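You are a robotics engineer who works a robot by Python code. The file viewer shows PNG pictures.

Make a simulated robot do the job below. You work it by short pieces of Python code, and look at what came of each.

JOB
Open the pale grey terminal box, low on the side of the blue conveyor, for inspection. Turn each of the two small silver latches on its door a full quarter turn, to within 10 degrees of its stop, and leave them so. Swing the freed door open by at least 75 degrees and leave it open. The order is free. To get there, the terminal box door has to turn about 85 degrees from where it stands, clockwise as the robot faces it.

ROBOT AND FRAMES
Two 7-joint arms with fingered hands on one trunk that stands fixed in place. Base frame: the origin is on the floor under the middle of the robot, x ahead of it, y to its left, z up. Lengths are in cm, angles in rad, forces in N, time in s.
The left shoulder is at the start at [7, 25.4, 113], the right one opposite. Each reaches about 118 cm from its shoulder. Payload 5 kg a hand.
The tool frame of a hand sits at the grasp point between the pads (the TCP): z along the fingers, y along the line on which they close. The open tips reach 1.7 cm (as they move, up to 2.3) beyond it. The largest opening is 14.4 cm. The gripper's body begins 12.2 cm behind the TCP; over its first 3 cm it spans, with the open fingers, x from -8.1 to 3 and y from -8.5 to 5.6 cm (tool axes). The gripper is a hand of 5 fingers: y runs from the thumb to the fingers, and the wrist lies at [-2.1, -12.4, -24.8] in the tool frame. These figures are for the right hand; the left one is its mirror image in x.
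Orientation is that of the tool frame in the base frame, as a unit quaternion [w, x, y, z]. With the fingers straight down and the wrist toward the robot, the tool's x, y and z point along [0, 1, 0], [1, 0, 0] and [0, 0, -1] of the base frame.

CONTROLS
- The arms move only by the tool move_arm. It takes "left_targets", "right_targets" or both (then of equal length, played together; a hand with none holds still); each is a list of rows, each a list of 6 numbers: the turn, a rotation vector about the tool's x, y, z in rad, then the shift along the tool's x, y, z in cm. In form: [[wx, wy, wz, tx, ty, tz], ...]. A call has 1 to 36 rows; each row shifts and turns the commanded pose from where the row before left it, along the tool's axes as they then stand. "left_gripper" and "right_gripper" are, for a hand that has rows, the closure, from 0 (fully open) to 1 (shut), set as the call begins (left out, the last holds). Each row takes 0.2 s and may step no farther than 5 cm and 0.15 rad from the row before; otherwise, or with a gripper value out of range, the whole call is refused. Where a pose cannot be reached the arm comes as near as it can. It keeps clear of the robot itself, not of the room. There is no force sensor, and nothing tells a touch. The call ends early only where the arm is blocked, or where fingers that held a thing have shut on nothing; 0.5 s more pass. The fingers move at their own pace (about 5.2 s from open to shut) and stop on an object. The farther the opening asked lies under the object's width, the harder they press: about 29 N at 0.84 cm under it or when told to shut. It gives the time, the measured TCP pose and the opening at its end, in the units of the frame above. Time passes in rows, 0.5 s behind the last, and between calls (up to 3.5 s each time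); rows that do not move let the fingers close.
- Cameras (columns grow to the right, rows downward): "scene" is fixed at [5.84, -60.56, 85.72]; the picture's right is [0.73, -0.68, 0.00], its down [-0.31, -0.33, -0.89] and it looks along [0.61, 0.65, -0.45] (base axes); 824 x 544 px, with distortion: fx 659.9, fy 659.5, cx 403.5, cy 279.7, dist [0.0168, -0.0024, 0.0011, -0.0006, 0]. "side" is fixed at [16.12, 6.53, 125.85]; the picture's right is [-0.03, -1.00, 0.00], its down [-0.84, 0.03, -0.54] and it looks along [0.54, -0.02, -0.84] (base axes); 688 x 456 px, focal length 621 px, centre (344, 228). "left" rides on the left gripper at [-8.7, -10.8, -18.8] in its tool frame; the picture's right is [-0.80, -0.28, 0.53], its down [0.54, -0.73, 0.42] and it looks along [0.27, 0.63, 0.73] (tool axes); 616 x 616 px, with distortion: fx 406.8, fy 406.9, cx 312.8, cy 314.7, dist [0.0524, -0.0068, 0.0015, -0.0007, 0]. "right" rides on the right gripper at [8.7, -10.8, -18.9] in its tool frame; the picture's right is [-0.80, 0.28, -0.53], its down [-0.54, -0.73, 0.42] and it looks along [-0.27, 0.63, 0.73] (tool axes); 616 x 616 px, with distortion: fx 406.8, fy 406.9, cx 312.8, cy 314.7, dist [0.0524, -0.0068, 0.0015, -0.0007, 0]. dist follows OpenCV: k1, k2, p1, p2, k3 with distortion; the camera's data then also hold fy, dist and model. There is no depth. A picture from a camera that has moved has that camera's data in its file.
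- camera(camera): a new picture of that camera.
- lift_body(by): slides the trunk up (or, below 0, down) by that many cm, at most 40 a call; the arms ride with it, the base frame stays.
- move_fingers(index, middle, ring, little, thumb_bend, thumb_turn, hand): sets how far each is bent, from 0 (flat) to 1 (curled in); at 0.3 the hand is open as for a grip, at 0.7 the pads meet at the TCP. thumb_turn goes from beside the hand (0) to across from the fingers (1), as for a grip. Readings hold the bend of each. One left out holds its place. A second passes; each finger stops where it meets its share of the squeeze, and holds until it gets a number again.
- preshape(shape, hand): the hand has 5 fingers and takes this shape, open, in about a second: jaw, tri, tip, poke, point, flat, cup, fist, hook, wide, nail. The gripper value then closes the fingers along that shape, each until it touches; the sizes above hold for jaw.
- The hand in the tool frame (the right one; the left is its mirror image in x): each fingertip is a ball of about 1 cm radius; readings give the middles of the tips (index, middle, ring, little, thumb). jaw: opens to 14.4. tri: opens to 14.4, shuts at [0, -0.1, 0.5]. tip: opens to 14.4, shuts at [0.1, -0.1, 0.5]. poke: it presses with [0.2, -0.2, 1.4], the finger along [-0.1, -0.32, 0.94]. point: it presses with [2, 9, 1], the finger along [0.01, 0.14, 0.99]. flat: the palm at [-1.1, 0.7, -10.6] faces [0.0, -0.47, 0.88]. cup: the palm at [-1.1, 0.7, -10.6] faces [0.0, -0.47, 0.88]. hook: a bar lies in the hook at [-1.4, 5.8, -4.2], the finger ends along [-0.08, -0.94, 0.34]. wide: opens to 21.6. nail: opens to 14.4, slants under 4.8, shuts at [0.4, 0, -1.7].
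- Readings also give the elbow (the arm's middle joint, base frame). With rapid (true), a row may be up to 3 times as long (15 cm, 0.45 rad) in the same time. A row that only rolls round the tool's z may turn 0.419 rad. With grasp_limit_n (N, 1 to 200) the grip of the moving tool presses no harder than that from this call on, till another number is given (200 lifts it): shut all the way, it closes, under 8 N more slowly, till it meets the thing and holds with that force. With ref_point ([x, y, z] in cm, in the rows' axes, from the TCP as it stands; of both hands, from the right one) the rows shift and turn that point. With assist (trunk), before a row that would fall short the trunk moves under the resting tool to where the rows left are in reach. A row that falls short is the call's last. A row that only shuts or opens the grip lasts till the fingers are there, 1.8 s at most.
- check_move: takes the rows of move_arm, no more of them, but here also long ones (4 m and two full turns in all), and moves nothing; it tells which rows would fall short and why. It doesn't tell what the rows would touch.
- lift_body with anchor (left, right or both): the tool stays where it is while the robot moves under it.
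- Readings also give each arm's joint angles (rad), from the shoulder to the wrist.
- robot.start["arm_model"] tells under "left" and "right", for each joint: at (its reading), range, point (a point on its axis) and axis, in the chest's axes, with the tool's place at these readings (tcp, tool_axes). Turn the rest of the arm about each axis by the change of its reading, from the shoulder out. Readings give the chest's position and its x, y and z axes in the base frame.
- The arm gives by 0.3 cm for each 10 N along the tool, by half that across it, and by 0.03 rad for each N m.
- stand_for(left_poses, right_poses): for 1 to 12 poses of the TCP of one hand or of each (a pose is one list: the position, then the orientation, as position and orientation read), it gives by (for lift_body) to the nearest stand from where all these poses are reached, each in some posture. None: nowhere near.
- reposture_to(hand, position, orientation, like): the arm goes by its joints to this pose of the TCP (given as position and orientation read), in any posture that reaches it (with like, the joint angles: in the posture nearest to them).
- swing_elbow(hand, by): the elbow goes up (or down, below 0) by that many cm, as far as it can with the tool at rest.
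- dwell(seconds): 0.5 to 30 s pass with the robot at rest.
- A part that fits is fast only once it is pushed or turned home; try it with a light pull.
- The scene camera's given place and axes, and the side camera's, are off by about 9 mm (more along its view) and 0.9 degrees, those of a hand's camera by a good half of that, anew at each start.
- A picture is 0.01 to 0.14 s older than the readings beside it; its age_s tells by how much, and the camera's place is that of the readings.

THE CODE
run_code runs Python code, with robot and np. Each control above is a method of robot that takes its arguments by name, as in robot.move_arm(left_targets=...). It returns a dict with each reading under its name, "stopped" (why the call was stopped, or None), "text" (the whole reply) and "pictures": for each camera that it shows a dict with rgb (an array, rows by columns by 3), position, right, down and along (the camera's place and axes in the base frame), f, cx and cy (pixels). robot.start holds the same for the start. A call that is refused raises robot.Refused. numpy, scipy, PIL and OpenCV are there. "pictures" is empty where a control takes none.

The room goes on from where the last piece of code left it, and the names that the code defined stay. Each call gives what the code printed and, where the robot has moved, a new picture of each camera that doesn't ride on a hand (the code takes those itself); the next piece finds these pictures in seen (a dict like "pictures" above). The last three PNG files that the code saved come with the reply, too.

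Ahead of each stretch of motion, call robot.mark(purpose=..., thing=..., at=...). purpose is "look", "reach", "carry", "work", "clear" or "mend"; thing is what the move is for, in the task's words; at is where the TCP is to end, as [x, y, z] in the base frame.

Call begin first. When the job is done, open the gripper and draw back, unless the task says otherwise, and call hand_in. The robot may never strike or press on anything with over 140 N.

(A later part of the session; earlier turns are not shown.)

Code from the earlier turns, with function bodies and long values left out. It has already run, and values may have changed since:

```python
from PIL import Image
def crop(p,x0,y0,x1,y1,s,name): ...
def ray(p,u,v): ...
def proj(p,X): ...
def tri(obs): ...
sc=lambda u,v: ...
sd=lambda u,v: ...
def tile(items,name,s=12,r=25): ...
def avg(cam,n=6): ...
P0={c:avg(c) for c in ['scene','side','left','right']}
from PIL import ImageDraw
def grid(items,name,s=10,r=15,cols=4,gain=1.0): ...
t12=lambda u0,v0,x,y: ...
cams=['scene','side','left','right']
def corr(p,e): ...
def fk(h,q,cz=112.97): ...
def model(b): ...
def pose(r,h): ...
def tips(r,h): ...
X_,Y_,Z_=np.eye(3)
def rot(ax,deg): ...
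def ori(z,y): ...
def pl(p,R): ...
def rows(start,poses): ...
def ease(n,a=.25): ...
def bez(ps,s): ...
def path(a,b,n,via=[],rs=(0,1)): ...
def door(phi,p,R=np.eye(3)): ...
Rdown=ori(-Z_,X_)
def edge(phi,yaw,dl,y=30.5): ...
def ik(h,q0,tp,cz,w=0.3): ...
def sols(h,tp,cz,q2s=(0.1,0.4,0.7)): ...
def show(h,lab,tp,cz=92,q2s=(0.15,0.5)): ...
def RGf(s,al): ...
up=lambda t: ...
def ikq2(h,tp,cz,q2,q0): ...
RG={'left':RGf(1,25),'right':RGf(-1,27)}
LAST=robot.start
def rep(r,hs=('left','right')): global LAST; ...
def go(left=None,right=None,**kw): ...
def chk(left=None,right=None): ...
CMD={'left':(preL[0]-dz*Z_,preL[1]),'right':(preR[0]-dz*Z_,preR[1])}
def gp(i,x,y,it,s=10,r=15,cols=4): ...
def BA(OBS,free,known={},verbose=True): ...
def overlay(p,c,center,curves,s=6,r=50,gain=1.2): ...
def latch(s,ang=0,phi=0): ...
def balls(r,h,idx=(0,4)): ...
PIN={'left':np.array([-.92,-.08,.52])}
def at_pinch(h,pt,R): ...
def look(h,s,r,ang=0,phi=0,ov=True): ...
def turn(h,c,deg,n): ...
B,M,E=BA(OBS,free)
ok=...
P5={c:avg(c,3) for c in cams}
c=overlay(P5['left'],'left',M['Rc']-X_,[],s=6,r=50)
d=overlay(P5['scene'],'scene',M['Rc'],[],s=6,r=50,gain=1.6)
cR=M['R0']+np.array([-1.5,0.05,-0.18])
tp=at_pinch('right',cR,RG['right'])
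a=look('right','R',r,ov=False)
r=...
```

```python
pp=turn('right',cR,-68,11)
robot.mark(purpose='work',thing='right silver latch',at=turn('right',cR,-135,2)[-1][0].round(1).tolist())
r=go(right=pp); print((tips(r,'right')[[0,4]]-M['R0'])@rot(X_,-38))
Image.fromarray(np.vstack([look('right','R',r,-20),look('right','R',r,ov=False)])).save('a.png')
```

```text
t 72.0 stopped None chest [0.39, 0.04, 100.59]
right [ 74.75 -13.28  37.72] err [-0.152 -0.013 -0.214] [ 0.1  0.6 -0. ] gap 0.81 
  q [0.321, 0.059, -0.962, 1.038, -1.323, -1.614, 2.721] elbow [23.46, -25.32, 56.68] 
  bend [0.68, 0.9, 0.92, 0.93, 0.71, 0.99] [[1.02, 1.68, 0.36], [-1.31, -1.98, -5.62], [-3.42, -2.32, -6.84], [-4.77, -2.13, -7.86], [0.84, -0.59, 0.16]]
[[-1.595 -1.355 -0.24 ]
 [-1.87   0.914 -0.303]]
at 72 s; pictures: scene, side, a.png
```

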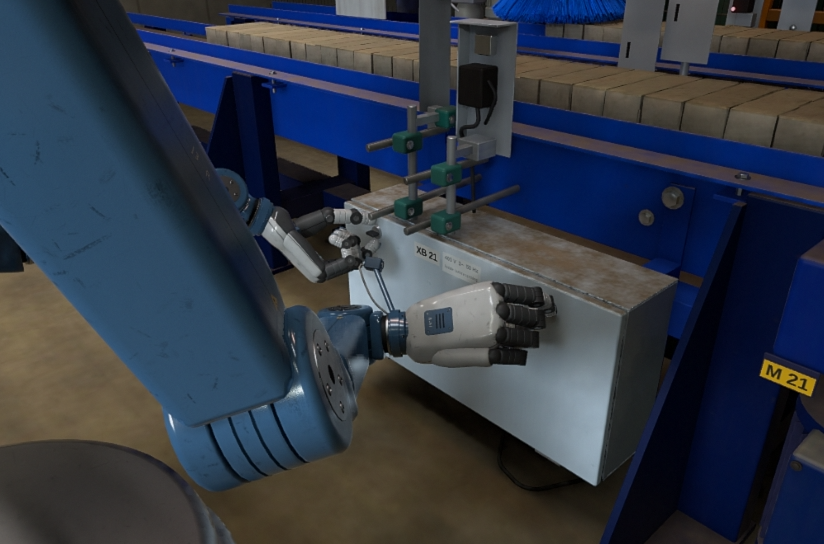

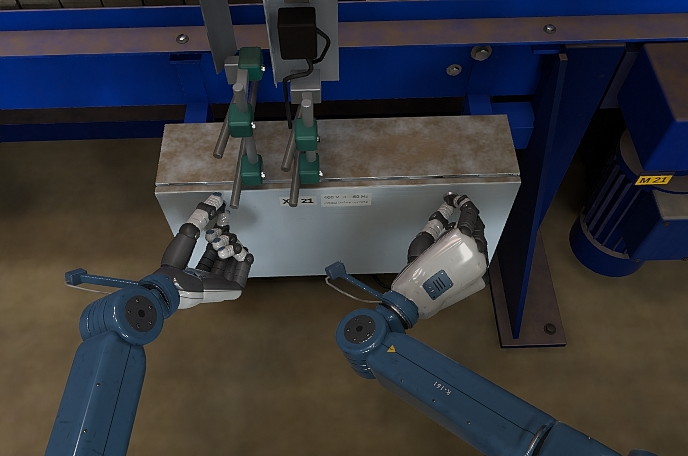

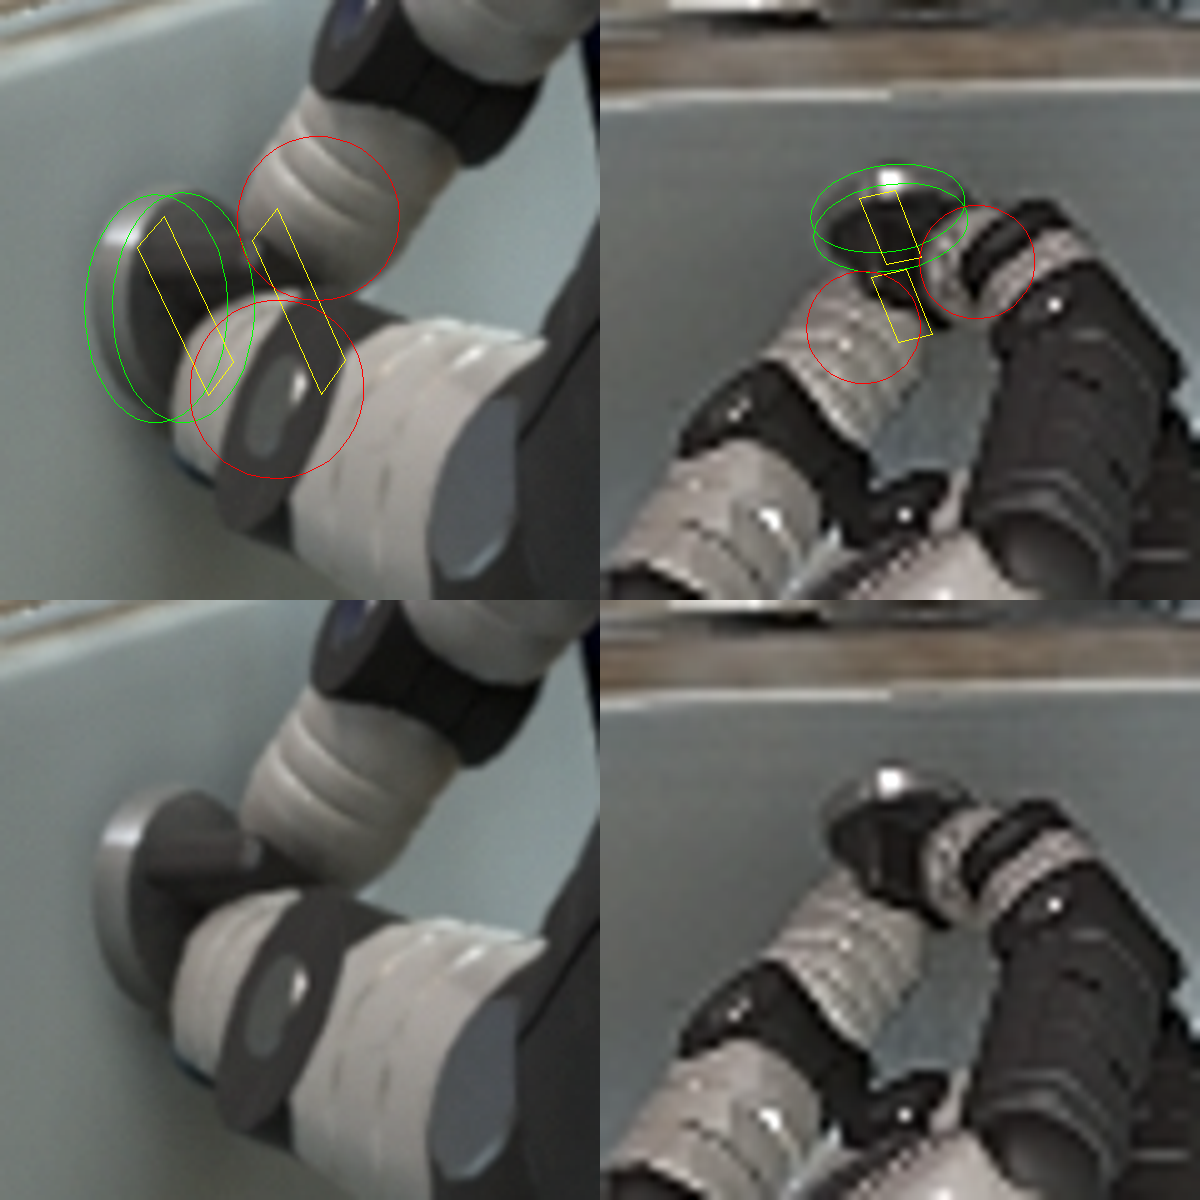

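```python
pp=turn('right',cR+np.array([0,0,0.1]),-64,11)
if chk(right=pp):
    r=go(right=pp); print((tips(r,'right')[[0,4]]-M['R0'])@rot(X_,-102)); rep(r,['left'])
    Image.fromarray(np.vstack([look('right','R',r,-90),look('right','R',r,ov=False)])).save('a.png')
    P6={c:avg(c,2) for c in ['left','right']}
    Image.fromarray(np.hstack([P6['left']['rgb'],P6['right']['rgb']])).save('b.png')
```

```text
right_targets 11 max turn 0.123 max step 0.1
every row is in reach
right fingertips at the last pose, as now bent (base frame): [[75.6, -12.7, 40.3], [69.2, -12.8, 36.7], [67.1, -14.2, 36.7], [65.5, -14.9, 37.0], [75.3, -13.3, 38.2]]
t 74.7 stopped None chest [0.45, -0.05, 100.66]
right [ 74.55 -14.05  38.59] err [-0.352 -0.394 -0.067] [-0.1  0.3 -0. ] gap 0.66 
  q [0.469, -0.017, -1.258, 0.4, -1.752, -1.798, 2.316] elbow [29.18, -20.83, 59.49] 
  bend [0.7, 0.9, 0.92, 0.93, 0.71, 0.99] [[0.99, 1.38, 0.35], [-1.31, -1.98, -5.62], [-3.42, -2.32, -6.84], [-4.77, -2.13, -7.86], [1.03, -0.65, 0.25]]
[[-1.828 -1.048 -0.346]
 [-1.909  0.982 -0.269]]
t 74.7 stopped None chest [0.45, -0.05, 100.66]
left [74.85 25.17 39.06] err [-0.029  0.088  0.094] [ 0.  -0.2 -0. ] gap 3.35 
  q [-0.059, 0.253, -0.063, 1.606, 0.888, -0.653, 2.592] elbow [7.8, 37.18, 55.23] 
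  bend [0.65, 0.9, 0.92, 0.93, 0.62, 1.0] [[-1.03, 1.97, 0.53], [1.35, -1.86, -5.67], [3.4, -2.23, -6.8], [4.79, -2.07, -7.91], [-0.37, -2.8, 0.5]]
at 75 s; pictures: scene, side, a.png, b.png
```

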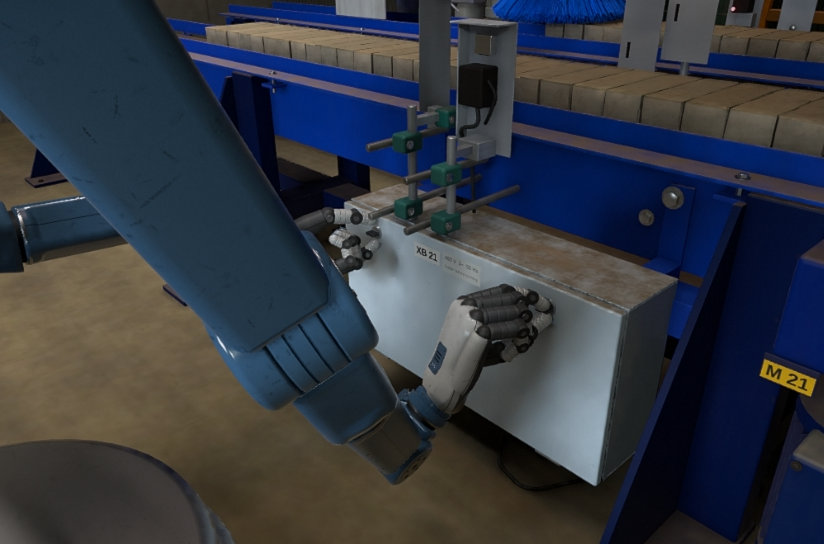

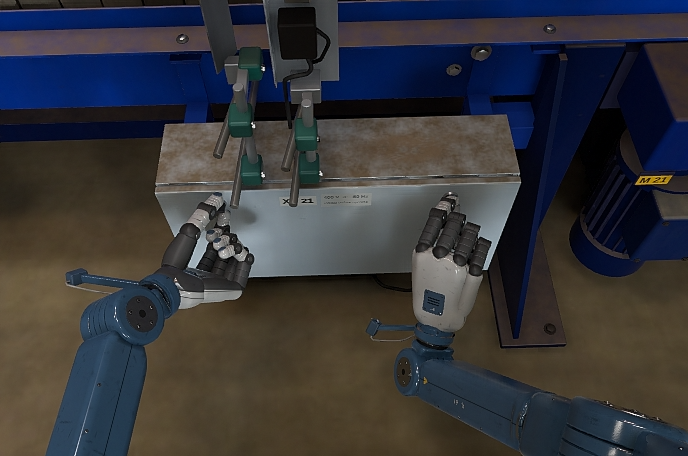

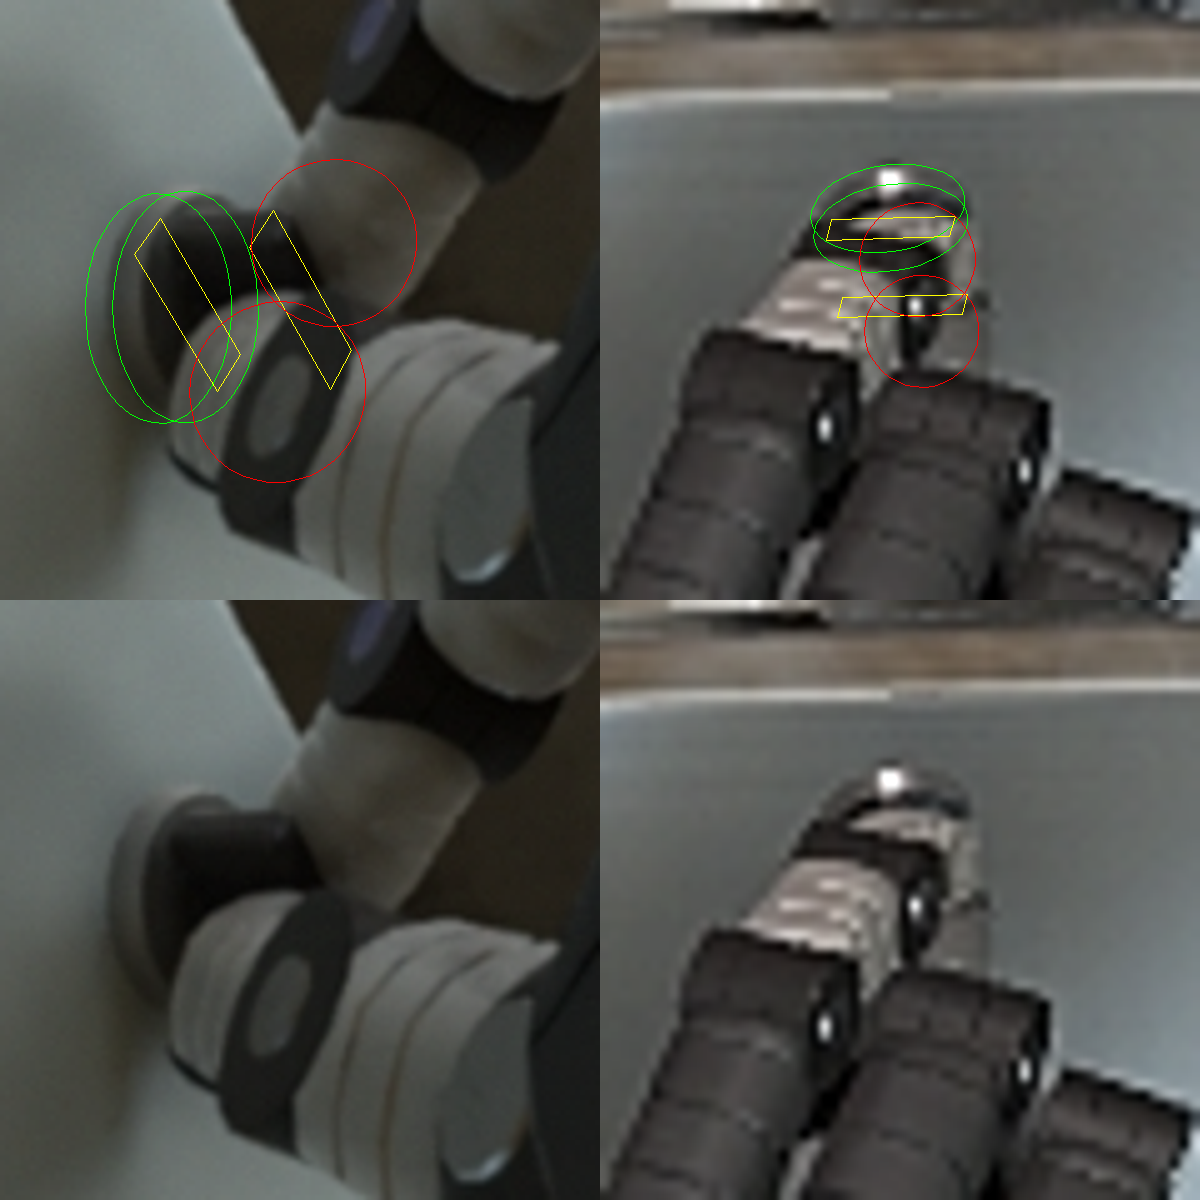

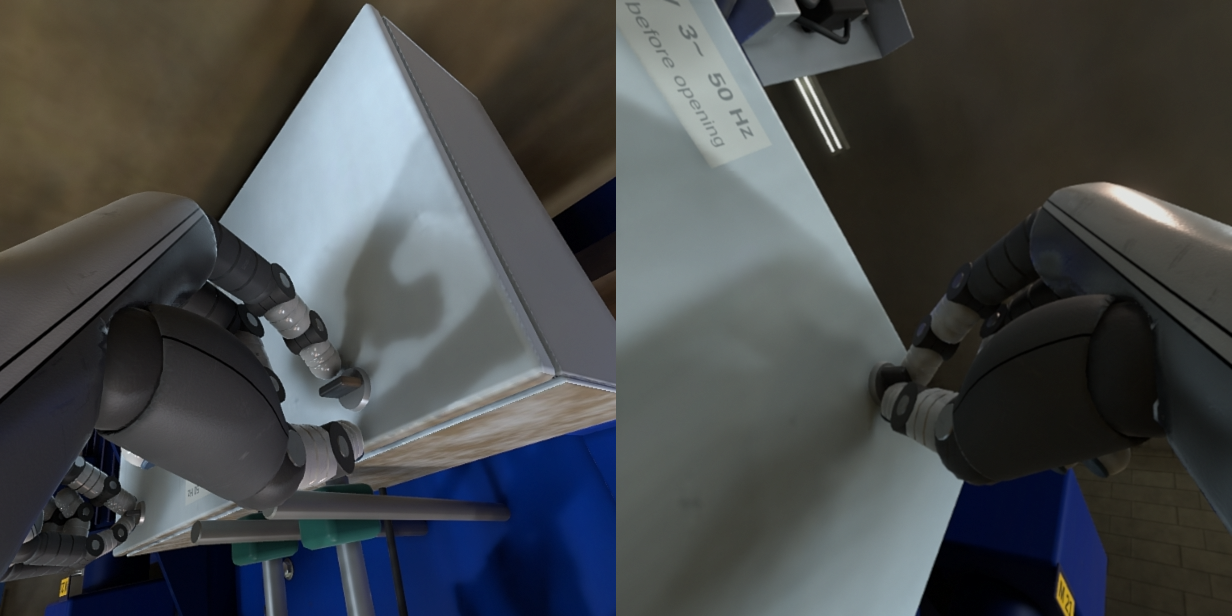

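```python
PIN['left']=np.array([-.88,-.05,.33])
cL=M['L0']+np.array([-1.52,-0.02,-0.09])
tp=at_pinch('left',cL,CMD['left'][1]); print(tp[0]-CMD['left'][0])
robot.mark(purpose='reach',thing='left latch wing, to pull the terminal box door',at=tp[0].round(1).tolist())
r=go(left=[tp])
r=robot.move_fingers(hand='left',index=0.76,thumb_bend=0.76); rep(r,['left'])
print((tips(r,'left')[[0,4]]-M['L0'])@rot(X_,-90))
robot.mark(purpose='clear',thing='right silver latch',at=CMD['right'][0].round(1).tolist())
r=robot.move_fingers(hand='right',index=0.63,thumb_bend=0.63); rep(r)
Image.fromarray(np.vstack([look('left','L',r,-90),look('left','L',r,ov=False)])).save('a.png')
p=avg('right',3)
Image.fromarray(np.hstack([overlay(p,'right',M['Rc'],latch('R',-90),s=7,r=42,gain=2.5),overlay(p,'right',M['Rc'],[],s=7,r=42,gain=2.5)])).save('b.png')
```

```text
[ 0.068  0.29  -0.237]
t 75.3 stopped None chest [0.45, -0.05, 100.66]
left [74.88 25.33 38.9 ] err [-0.067 -0.041  0.171] [ 0.1 -0.3  0.1] gap 3.27 
  q [-0.058, 0.258, -0.065, 1.597, 0.904, -0.649, 2.58] elbow [8.11, 37.17, 55.13] 
  bend [0.66, 0.9, 0.92, 0.93, 0.62, 1.0] [[-0.97, 1.91, 0.4], [1.35, -1.86, -5.67], [3.4, -2.23, -6.8], [4.79, -2.07, -7.91], [-0.37, -2.8, 0.5]]
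t 76.5 stopped None chest [0.43, -0.04, 100.68]
left [74.84 25.24 39.2 ] err [-0.107 -0.131  0.471] [-0.1 -0.2  0.1] gap 0.94 
  q [-0.058, 0.257, -0.061, 1.602, 0.895, -0.656, 2.588] elbow [7.85, 36.8, 55.28] 
  bend [0.69, 0.9, 0.92, 0.93, 0.71, 1.0] [[-0.99, 1.58, 0.37], [1.35, -1.86, -5.67], [3.4, -2.23, -6.8], [4.79, -2.07, -7.91], [-0.39, -0.77, 0.31]]
[[-1.543  1.23  -0.407]
 [-1.833 -1.179 -0.437]]
t 77.8 stopped None chest [0.42, 0.14, 100.67]
left [74.84 25.24 39.21] err [-0.107 -0.131  0.481] [-0.2 -0.2 -0. ] gap 0.94 
  q [-0.056, 0.257, -0.063, 1.6, 0.897, -0.656, 2.588] elbow [7.85, 37.23, 55.04] 
  bend [0.69, 0.9, 0.92, 0.93, 0.71, 1.0] [[-0.99, 1.58, 0.37], [1.35, -1.86, -5.67], [3.4, -2.23, -6.8], [4.79, -2.07, -7.91], [-0.39, -0.77, 0.31]]
right [ 74.75 -13.76  38.98] err [-0.152 -0.104  0.323] [-0.   0.2  0.2] gap 3.24 
  q [0.471, -0.017, -1.258, 0.408, -1.752, -1.792, 2.311] elbow [29.24, -21.12, 59.55] 
  bend [0.63, 0.9, 0.92, 0.93, 0.62, 0.99] [[0.77, 2.28, 0.6], [-1.31, -1.98, -5.62], [-3.42, -2.32, -6.84], [-4.77, -2.13, -7.86], [0.61, -2.51, 0.47]]
at 78 s; pictures: scene, side, a.png, b.png
```

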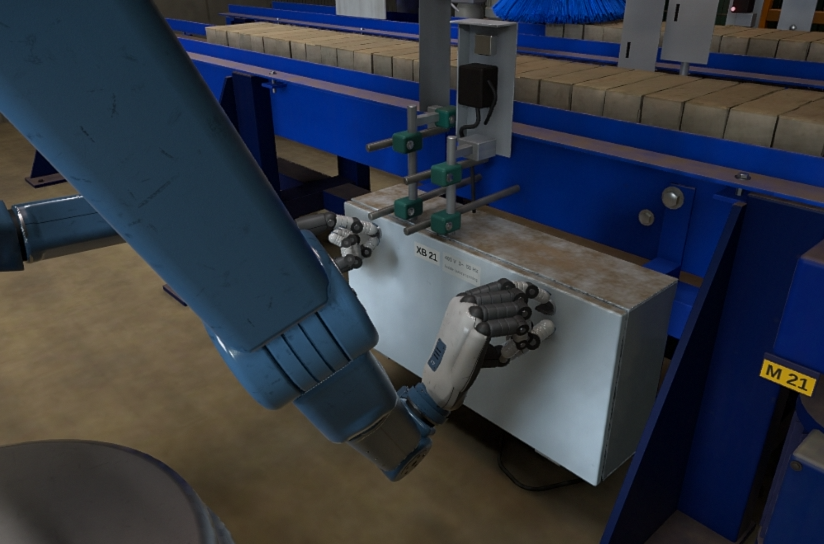

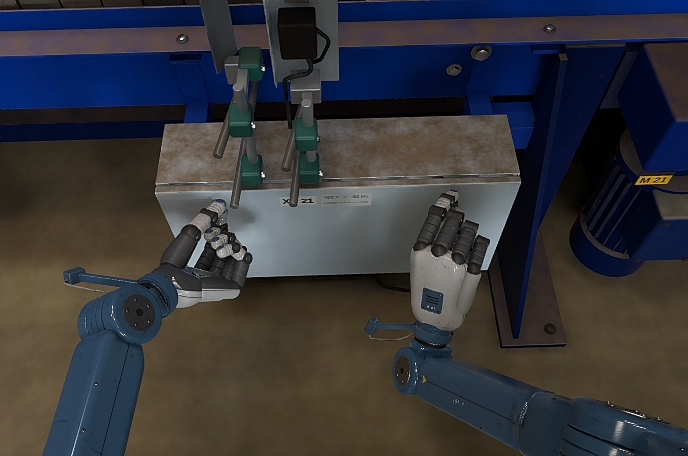

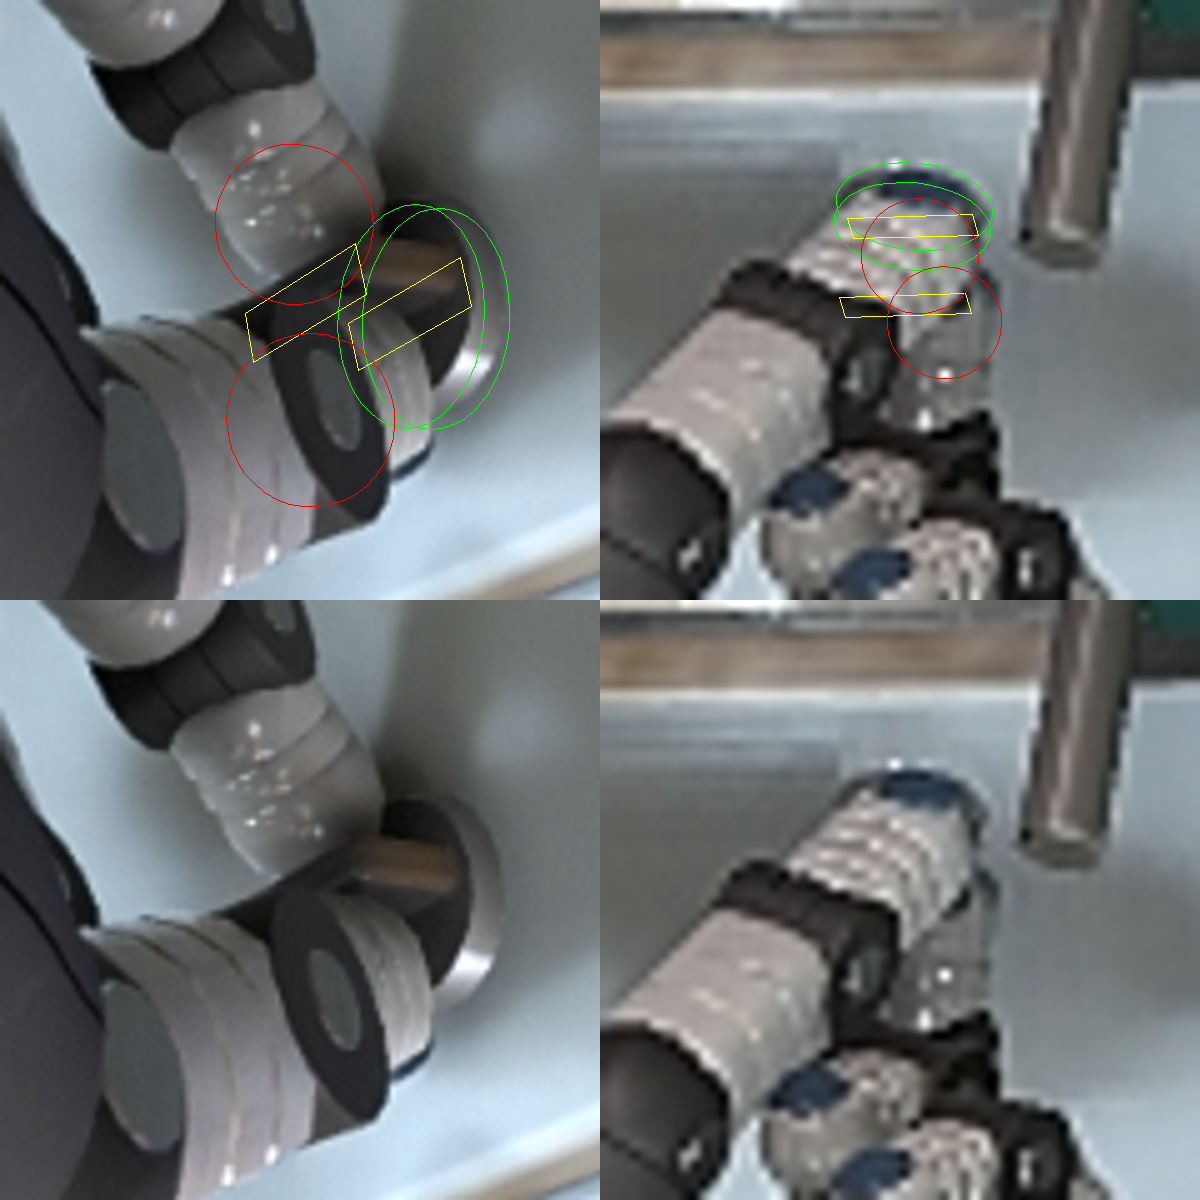

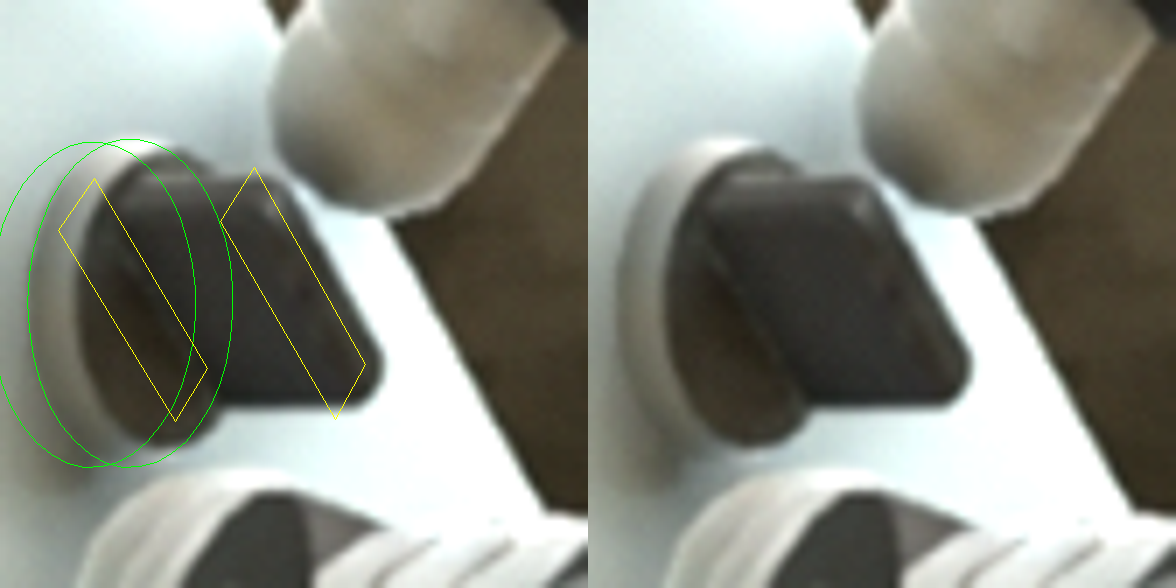

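```python
HG=np.array([77.9,0,11.3])
# conveyor leg outline
scC=corr(P0['scene'],E['scene']); sdC=corr(P0['side'],E['side'])
for u,v in[(501,347),(566,345),(517,339)]:
    o,d=ray(sdC,u,v); print('plate',o+d*(1.2-o[2])/d[2])
print('gusset top',tri([(scC,738,203),(sdC,562,55)]))
def edgeR(phi,yaw,dl,y=-19.0,c=(0,-3.0,-2.8)):
    # tool pose that puts the door's outer top edge at tool point c
    p,R=door(phi,[77.15,y,41.93],rot(X_,yaw)@Rdown@rot(X_,dl))
    return p-R@np.array(c),R
PH=28
for yaw in (20,30,40):
    g=edgeR(PH,yaw,0); w=(g[0]-9*g[1][:,2],g[1])
    seq=[(CMD['right'][0]-5*X_,CMD['right'][1]),w,g]+[edgeR(f,yaw,40*(f-PH)/(90-PH)) for f in (45,60,75,90,96)]
    print(yaw,[ (s[0]+s[1]@np.array([-2.1,-12.4,-24.8])).round(0).tolist() for s in seq])
    chk(right=seq)
print(w[0],g[0])
pull=[door(PH*s,*CMD['left']) for s in ease(14)]
chk(pull)
```

```text
plate [ 64.281 -27.415   1.2  ]
plate [ 64.258 -41.122   1.2  ]
plate [ 65.943 -31.089   1.2  ]
gusset top (array([ 91.808, -30.361,  55.615]), [0.15, 0.15])
20 [[47.0, -7.0, 25.0], [41.0, -32.0, 59.0], [45.0, -28.0, 51.0], [37.0, -29.0, 44.0], [32.0, -29.0, 36.0], [28.0, -29.0, 27.0], [26.0, -29.0, 17.0], [26.0, -29.0, 14.0]]
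right_targets 8 max turn 1.414 max step 11.88
right hand would fall short: row 6, 7, 8 (row 6: the arm would meet the robot's body; short by 1.1 cm and 0.017 rad; no clear posture reaches the last pose from here; it does with the tool turned by [-0.175, 0.489, -0.017] rad about the base axes; with assist the robot looks for a place from which the rows are in reach)
right fingertips at the last pose, as now bent (base frame): [[52.5, -16.2, 9.7], [46.2, -20.7, 10.2], [45.9, -23.1, 10.8], [45.7, -24.6, 11.7], [49.8, -17.6, 6.0]]
30 [[47.0, -7.0, 25.0], [42.0, -36.0, 56.0], [46.0, -32.0, 49.0], [39.0, -33.0, 42.0], [33.0, -33.0, 35.0], [30.0, -33.0, 26.0], [28.0, -32.0, 17.0], [28.0, -32.0, 14.0]]
right_targets 8 max turn 1.524 max step 12.22
every row is in reach
right fingertips at the last pose, as now bent (base frame): [[52.0, -15.4, 9.7], [46.5, -20.9, 10.2], [46.6, -23.2, 10.9], [46.6, -24.8, 11.8], [49.5, -17.2, 6.0]]
40 [[47.0, -7.0, 25.0], [44.0, -41.0, 53.0], [47.0, -35.0, 47.0], [40.0, -36.0, 41.0], [36.0, -36.0, 34.0], [33.0, -36.0, 26.0], [31.0, -35.0, 17.0], [31.0, -35.0, 14.0]]
right_targets 8 max turn 1.643 max step 12.46
every row is in reach
right fingertips at the last pose, as now bent (base frame): [[51.3, -14.6, 9.6], [46.9, -20.9, 10.3], [47.3, -23.2, 10.9], [47.6, -24.7, 11.9], [49.1, -16.9, 6.0]]
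[ 63.277 -22.985  43.595] [ 66.514 -17.2    37.507]
left_targets 14 max turn 0.043 max step 1.17
every row is in reach
left fingertips at the last pose, as now bent (base frame): [[63.9, 25.8, 33.0], [56.7, 26.6, 33.0], [54.8, 25.2, 32.7], [53.3, 24.3, 32.0], [62.6, 25.8, 35.1]]
at 78 s; pictures: scene, side
```

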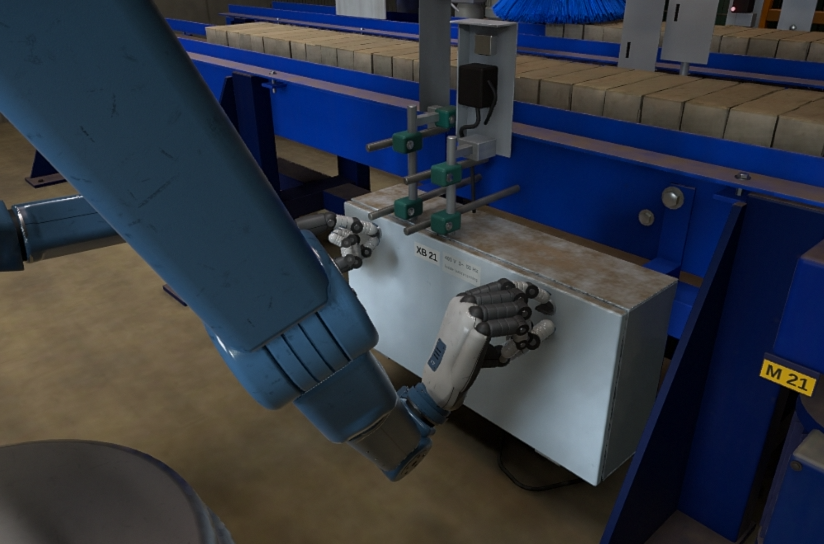

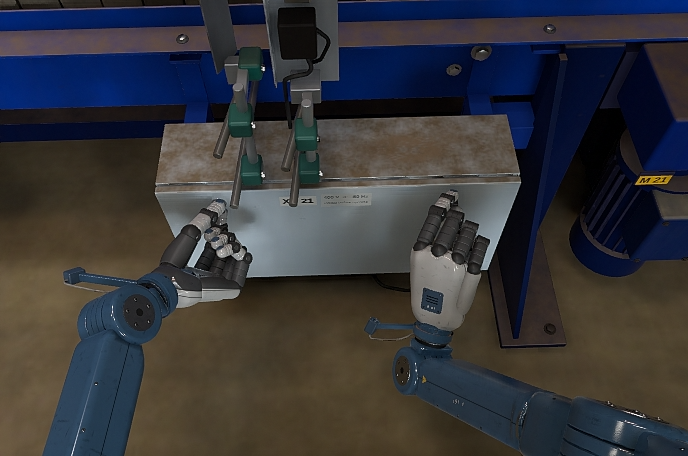

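```python
YAW=32; YE=-20.0
g=edgeR(PH,YAW,0,YE); w=(g[0]-10*g[1][:,2],g[1])
pR=path(CMD['right'],w,18,via=[CMD['right'][0]-9*X_],rs=(0.12,1))
assert chk(right=pR)
robot.mark(purpose='reach',thing='top edge of the terminal box door',at=w[0].round(1).tolist())
r=go(right=pR)
if np.linalg.norm(pose(r,'right')[0]-CMD['right'][0])<1:
    r=robot.move_fingers(hand='right',index=0.53,middle=0.53,ring=0.53,little=0.53,thumb_bend=0.54,thumb_turn=0.99); rep(r,['right'])
    L_hold=CMD['left']
    robot.mark(purpose='work',thing='terminal box door',at=door(PH,*L_hold)[0].round(1).tolist())
    r=go(left=[door(6*s,*L_hold) for s in ease(6)]); rep(r,['right'])
    Image.fromarray(np.vstack([look('left','L',r,-90,6),look('left','L',r,-90,6,ov=False)])).save('a.png')
```

```text
right_targets 18 max turn 0.119 max step 1.42
every row is in reach
right fingertips at the last pose, as now bent (base frame): [[64.5, -22.9, 46.1], [58.8, -28.0, 47.7], [58.6, -30.4, 47.5], [58.7, -32.1, 47.7], [60.3, -23.2, 43.9]]
t 82.5 stopped None chest [0.2, 0.01, 100.67]
right [ 62.57 -23.87  45.09] err [-0.07  -0.055  0.298] [0.1 0.3 0. ] gap 3.27 
  q [0.426, 1.124, -1.258, 1.916, -1.054, -0.449, 2.581] elbow [17.34, -66.02, 80.02] 
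  bend [0.63, 0.9, 0.92, 0.93, 0.62, 0.99] [[0.82, 2.31, 0.58], [-1.31, -1.98, -5.62], [-3.42, -2.32, -6.84], [-4.77, -2.13, -7.86], [0.46, -2.59, 0.33]]
t 83.8 stopped None chest [0.2, 0.01, 100.67]
right [ 62.58 -23.87  45.1 ] err [-0.06  -0.055  0.308] [0.1 0.3 0. ] gap 6.65 
  q [0.426, 1.124, -1.258, 1.916, -1.054, -0.449, 2.581] elbow [17.34, -66.02, 80.02] 
  bend [0.53, 0.77, 0.79, 0.81, 0.54, 1.0] [[0.84, 4.02, 0.58], [-1.47, 0.54, -2.11], [-3.71, -0.35, -3.25], [-5.32, -0.68, -4.96], [0.17, -4.08, 0.49]]
t 85.5 stopped None chest [0.19, 0.01, 100.67]
left [72.16 25.26 38.85] err [ 0.064 -0.111  0.58 ] [ 0.2 -0.2  0.3] gap 0.89 
  q [-0.126, 0.278, -0.086, 1.6, 1.051, -0.501, 2.409] elbow [4.87, 38.02, 55.4] 
  bend [0.68, 0.9, 0.92, 0.93, 0.71, 1.0] [[-1.01, 1.67, 0.36], [1.35, -1.86, -5.67], [3.4, -2.23, -6.8], [4.79, -2.07, -7.91], [-0.54, -0.7, 0.34]]
t 85.5 stopped None chest [0.19, 0.01, 100.67]
right [ 62.57 -23.87  45.09] err [-0.07  -0.055  0.298] [0.1 0.3 0. ] gap 6.65 
  q [0.424, 1.124, -1.258, 1.916, -1.054, -0.449, 2.583] elbow [17.34, -66.02, 80.02] 
  bend [0.53, 0.53, 0.59, 0.7, 0.55, 1.0] [[0.84, 4.02, 0.58], [-1.51, 4.0, 0.48], [-3.88, 3.41, -0.47], [-5.72, 2.18, -2.68], [0.17, -4.08, 0.49]]
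at 85 s; pictures: scene, side, a.png
```

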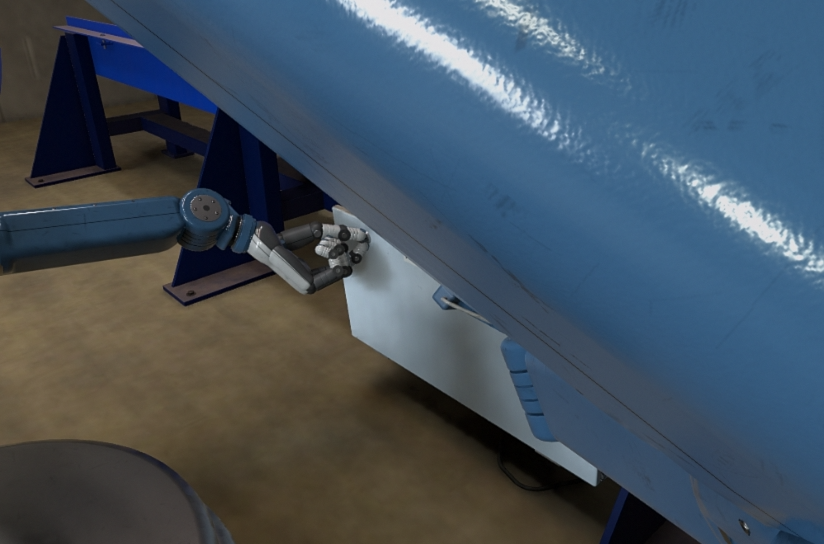

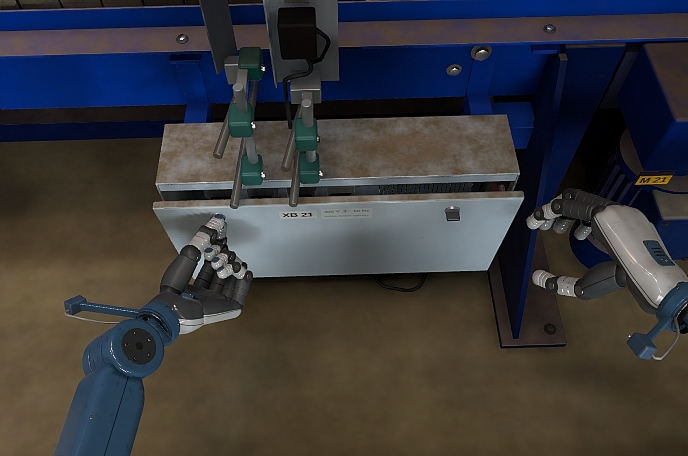

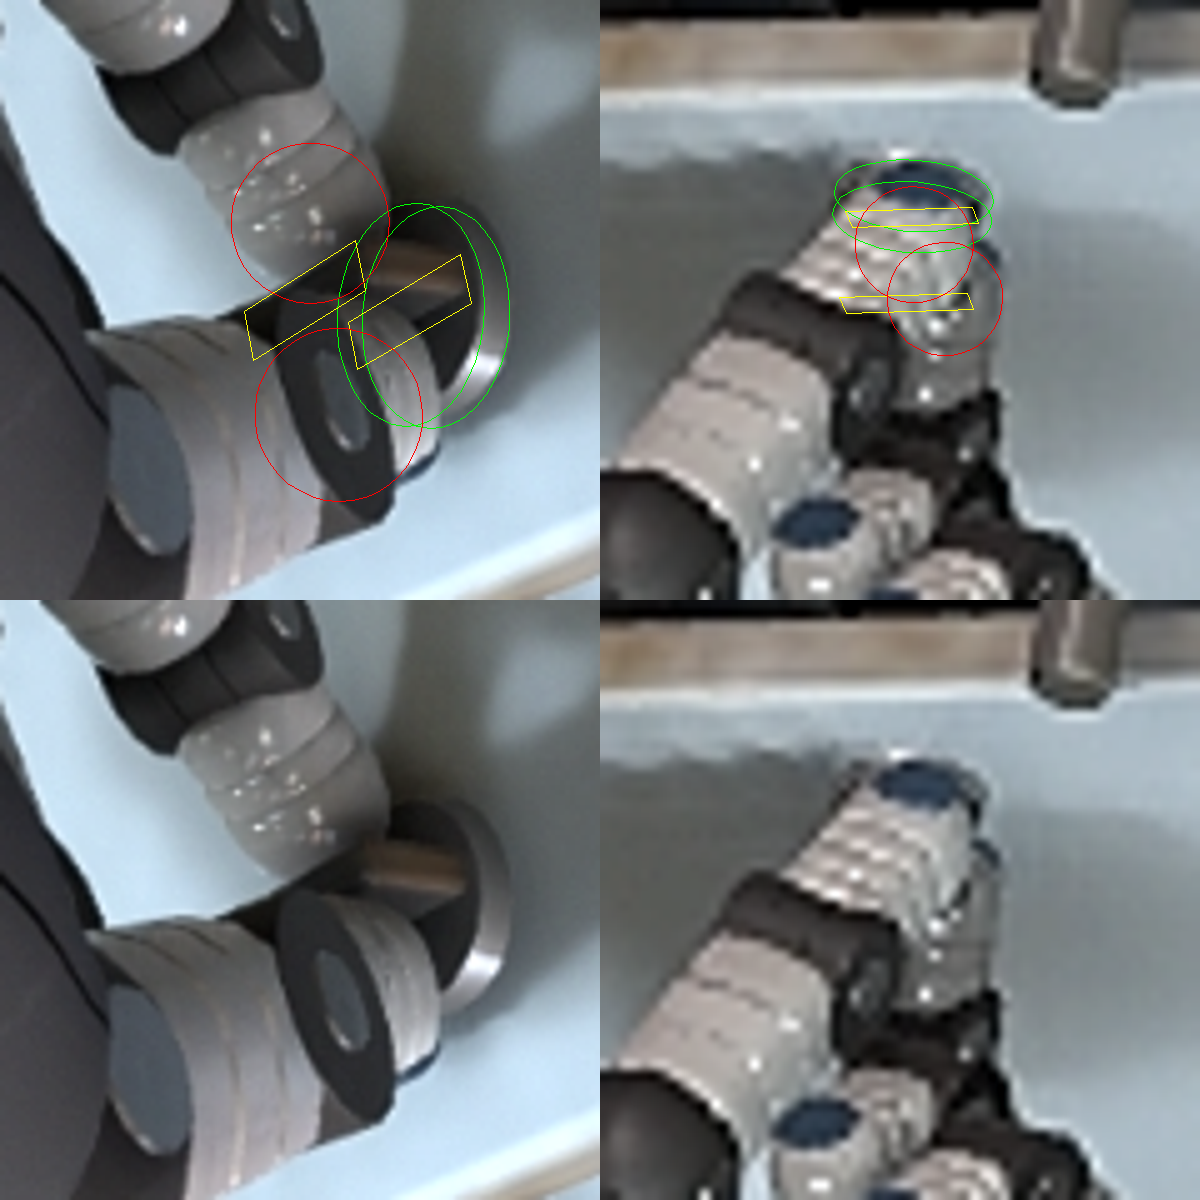

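```python
r=go(left=[door(6+(PH-6)*s,L_hold[0]+.25*s*Z_,L_hold[1]) for s in ease(12)]); rep(r,['right']); R7=r
P7={c:avg(c,2) for c in cams}
Image.fromarray(np.vstack([look('left','L',r,-90,PH),look('left','L',r,-90,PH,ov=False)])).save('a.png')
def outline(phi):
    o=[]
    for dx,col in((0,(255,0,0)),(1.5,(0,255,0))):
        c=[M[k]+dx*X_ for k in('BL','TL','TR','BR','BL')]
        o.append((np.array([door(phi,a+(b-a)*t)[0] for a,b in zip(c,c[1:]) for t in np.linspace(0,1,30)]),col))
    return o
def full(p,c,curves,s=2,gain=1.2):
    q=corr(p,E[c]); a=np.clip(p['rgb'].astype(float)*gain,0,255).astype(np.uint8)
    im=Image.fromarray(a).resize((a.shape[1]*s,a.shape[0]*s),Image.BICUBIC); d=ImageDraw.Draw(im)
    for cv,col in curves:
        v=cv-q['position']; ok=(v@q['along'])/np.linalg.norm(v,axis=1)>.6
        uv=(proj(q,cv)+.5)*s
        for i in range(len(cv)-1):
            if ok[i] and ok[i+1] and i%2==0: d.line([tuple(uv[i]),tuple(uv[i+1])],fill=col)
    return im
full(P7['right'],'right',outline(PH)).save('b.png'); full(P7['side'],'side',outline(PH)).save('c.png')
```

```text
t 88.2 stopped None chest [0.15, -0.01, 100.67]
left [62.15 25.33 34.67] err [-0.148 -0.041  0.317] [-0.   0.2 -0.1] gap 0.91 
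  q [-0.243, 0.038, 0.168, 1.367, 2.033, -0.677, 1.012] elbow [-0.92, 27.8, 54.35] 
  bend [0.68, 0.9, 0.92, 0.93, 0.71, 1.0] [[-1.02, 1.58, 0.34], [1.35, -1.86, -5.67], [3.4, -2.23, -6.8], [4.79, -2.07, -7.91], [-0.54, -0.7, 0.34]]
t 88.2 stopped None chest [0.15, -0.01, 100.67]
right [ 62.56 -23.85  45.08] err [-0.08  -0.035  0.288] [0.1 0.3 0. ] gap 6.65 
  q [0.44, 1.126, -1.276, 1.916, -1.054, -0.456, 2.588] elbow [17.68, -66.2, 80.11] 
  bend [0.53, 0.53, 0.53, 0.53, 0.54, 1.0] [[0.84, 4.02, 0.58], [-1.47, 3.93, 0.7], [-3.91, 4.18, -0.02], [-6.16, 4.38, -1.71], [0.17, -4.08, 0.49]]
at 88 s; pictures: scene, side, a.png, b.png, c.png
```

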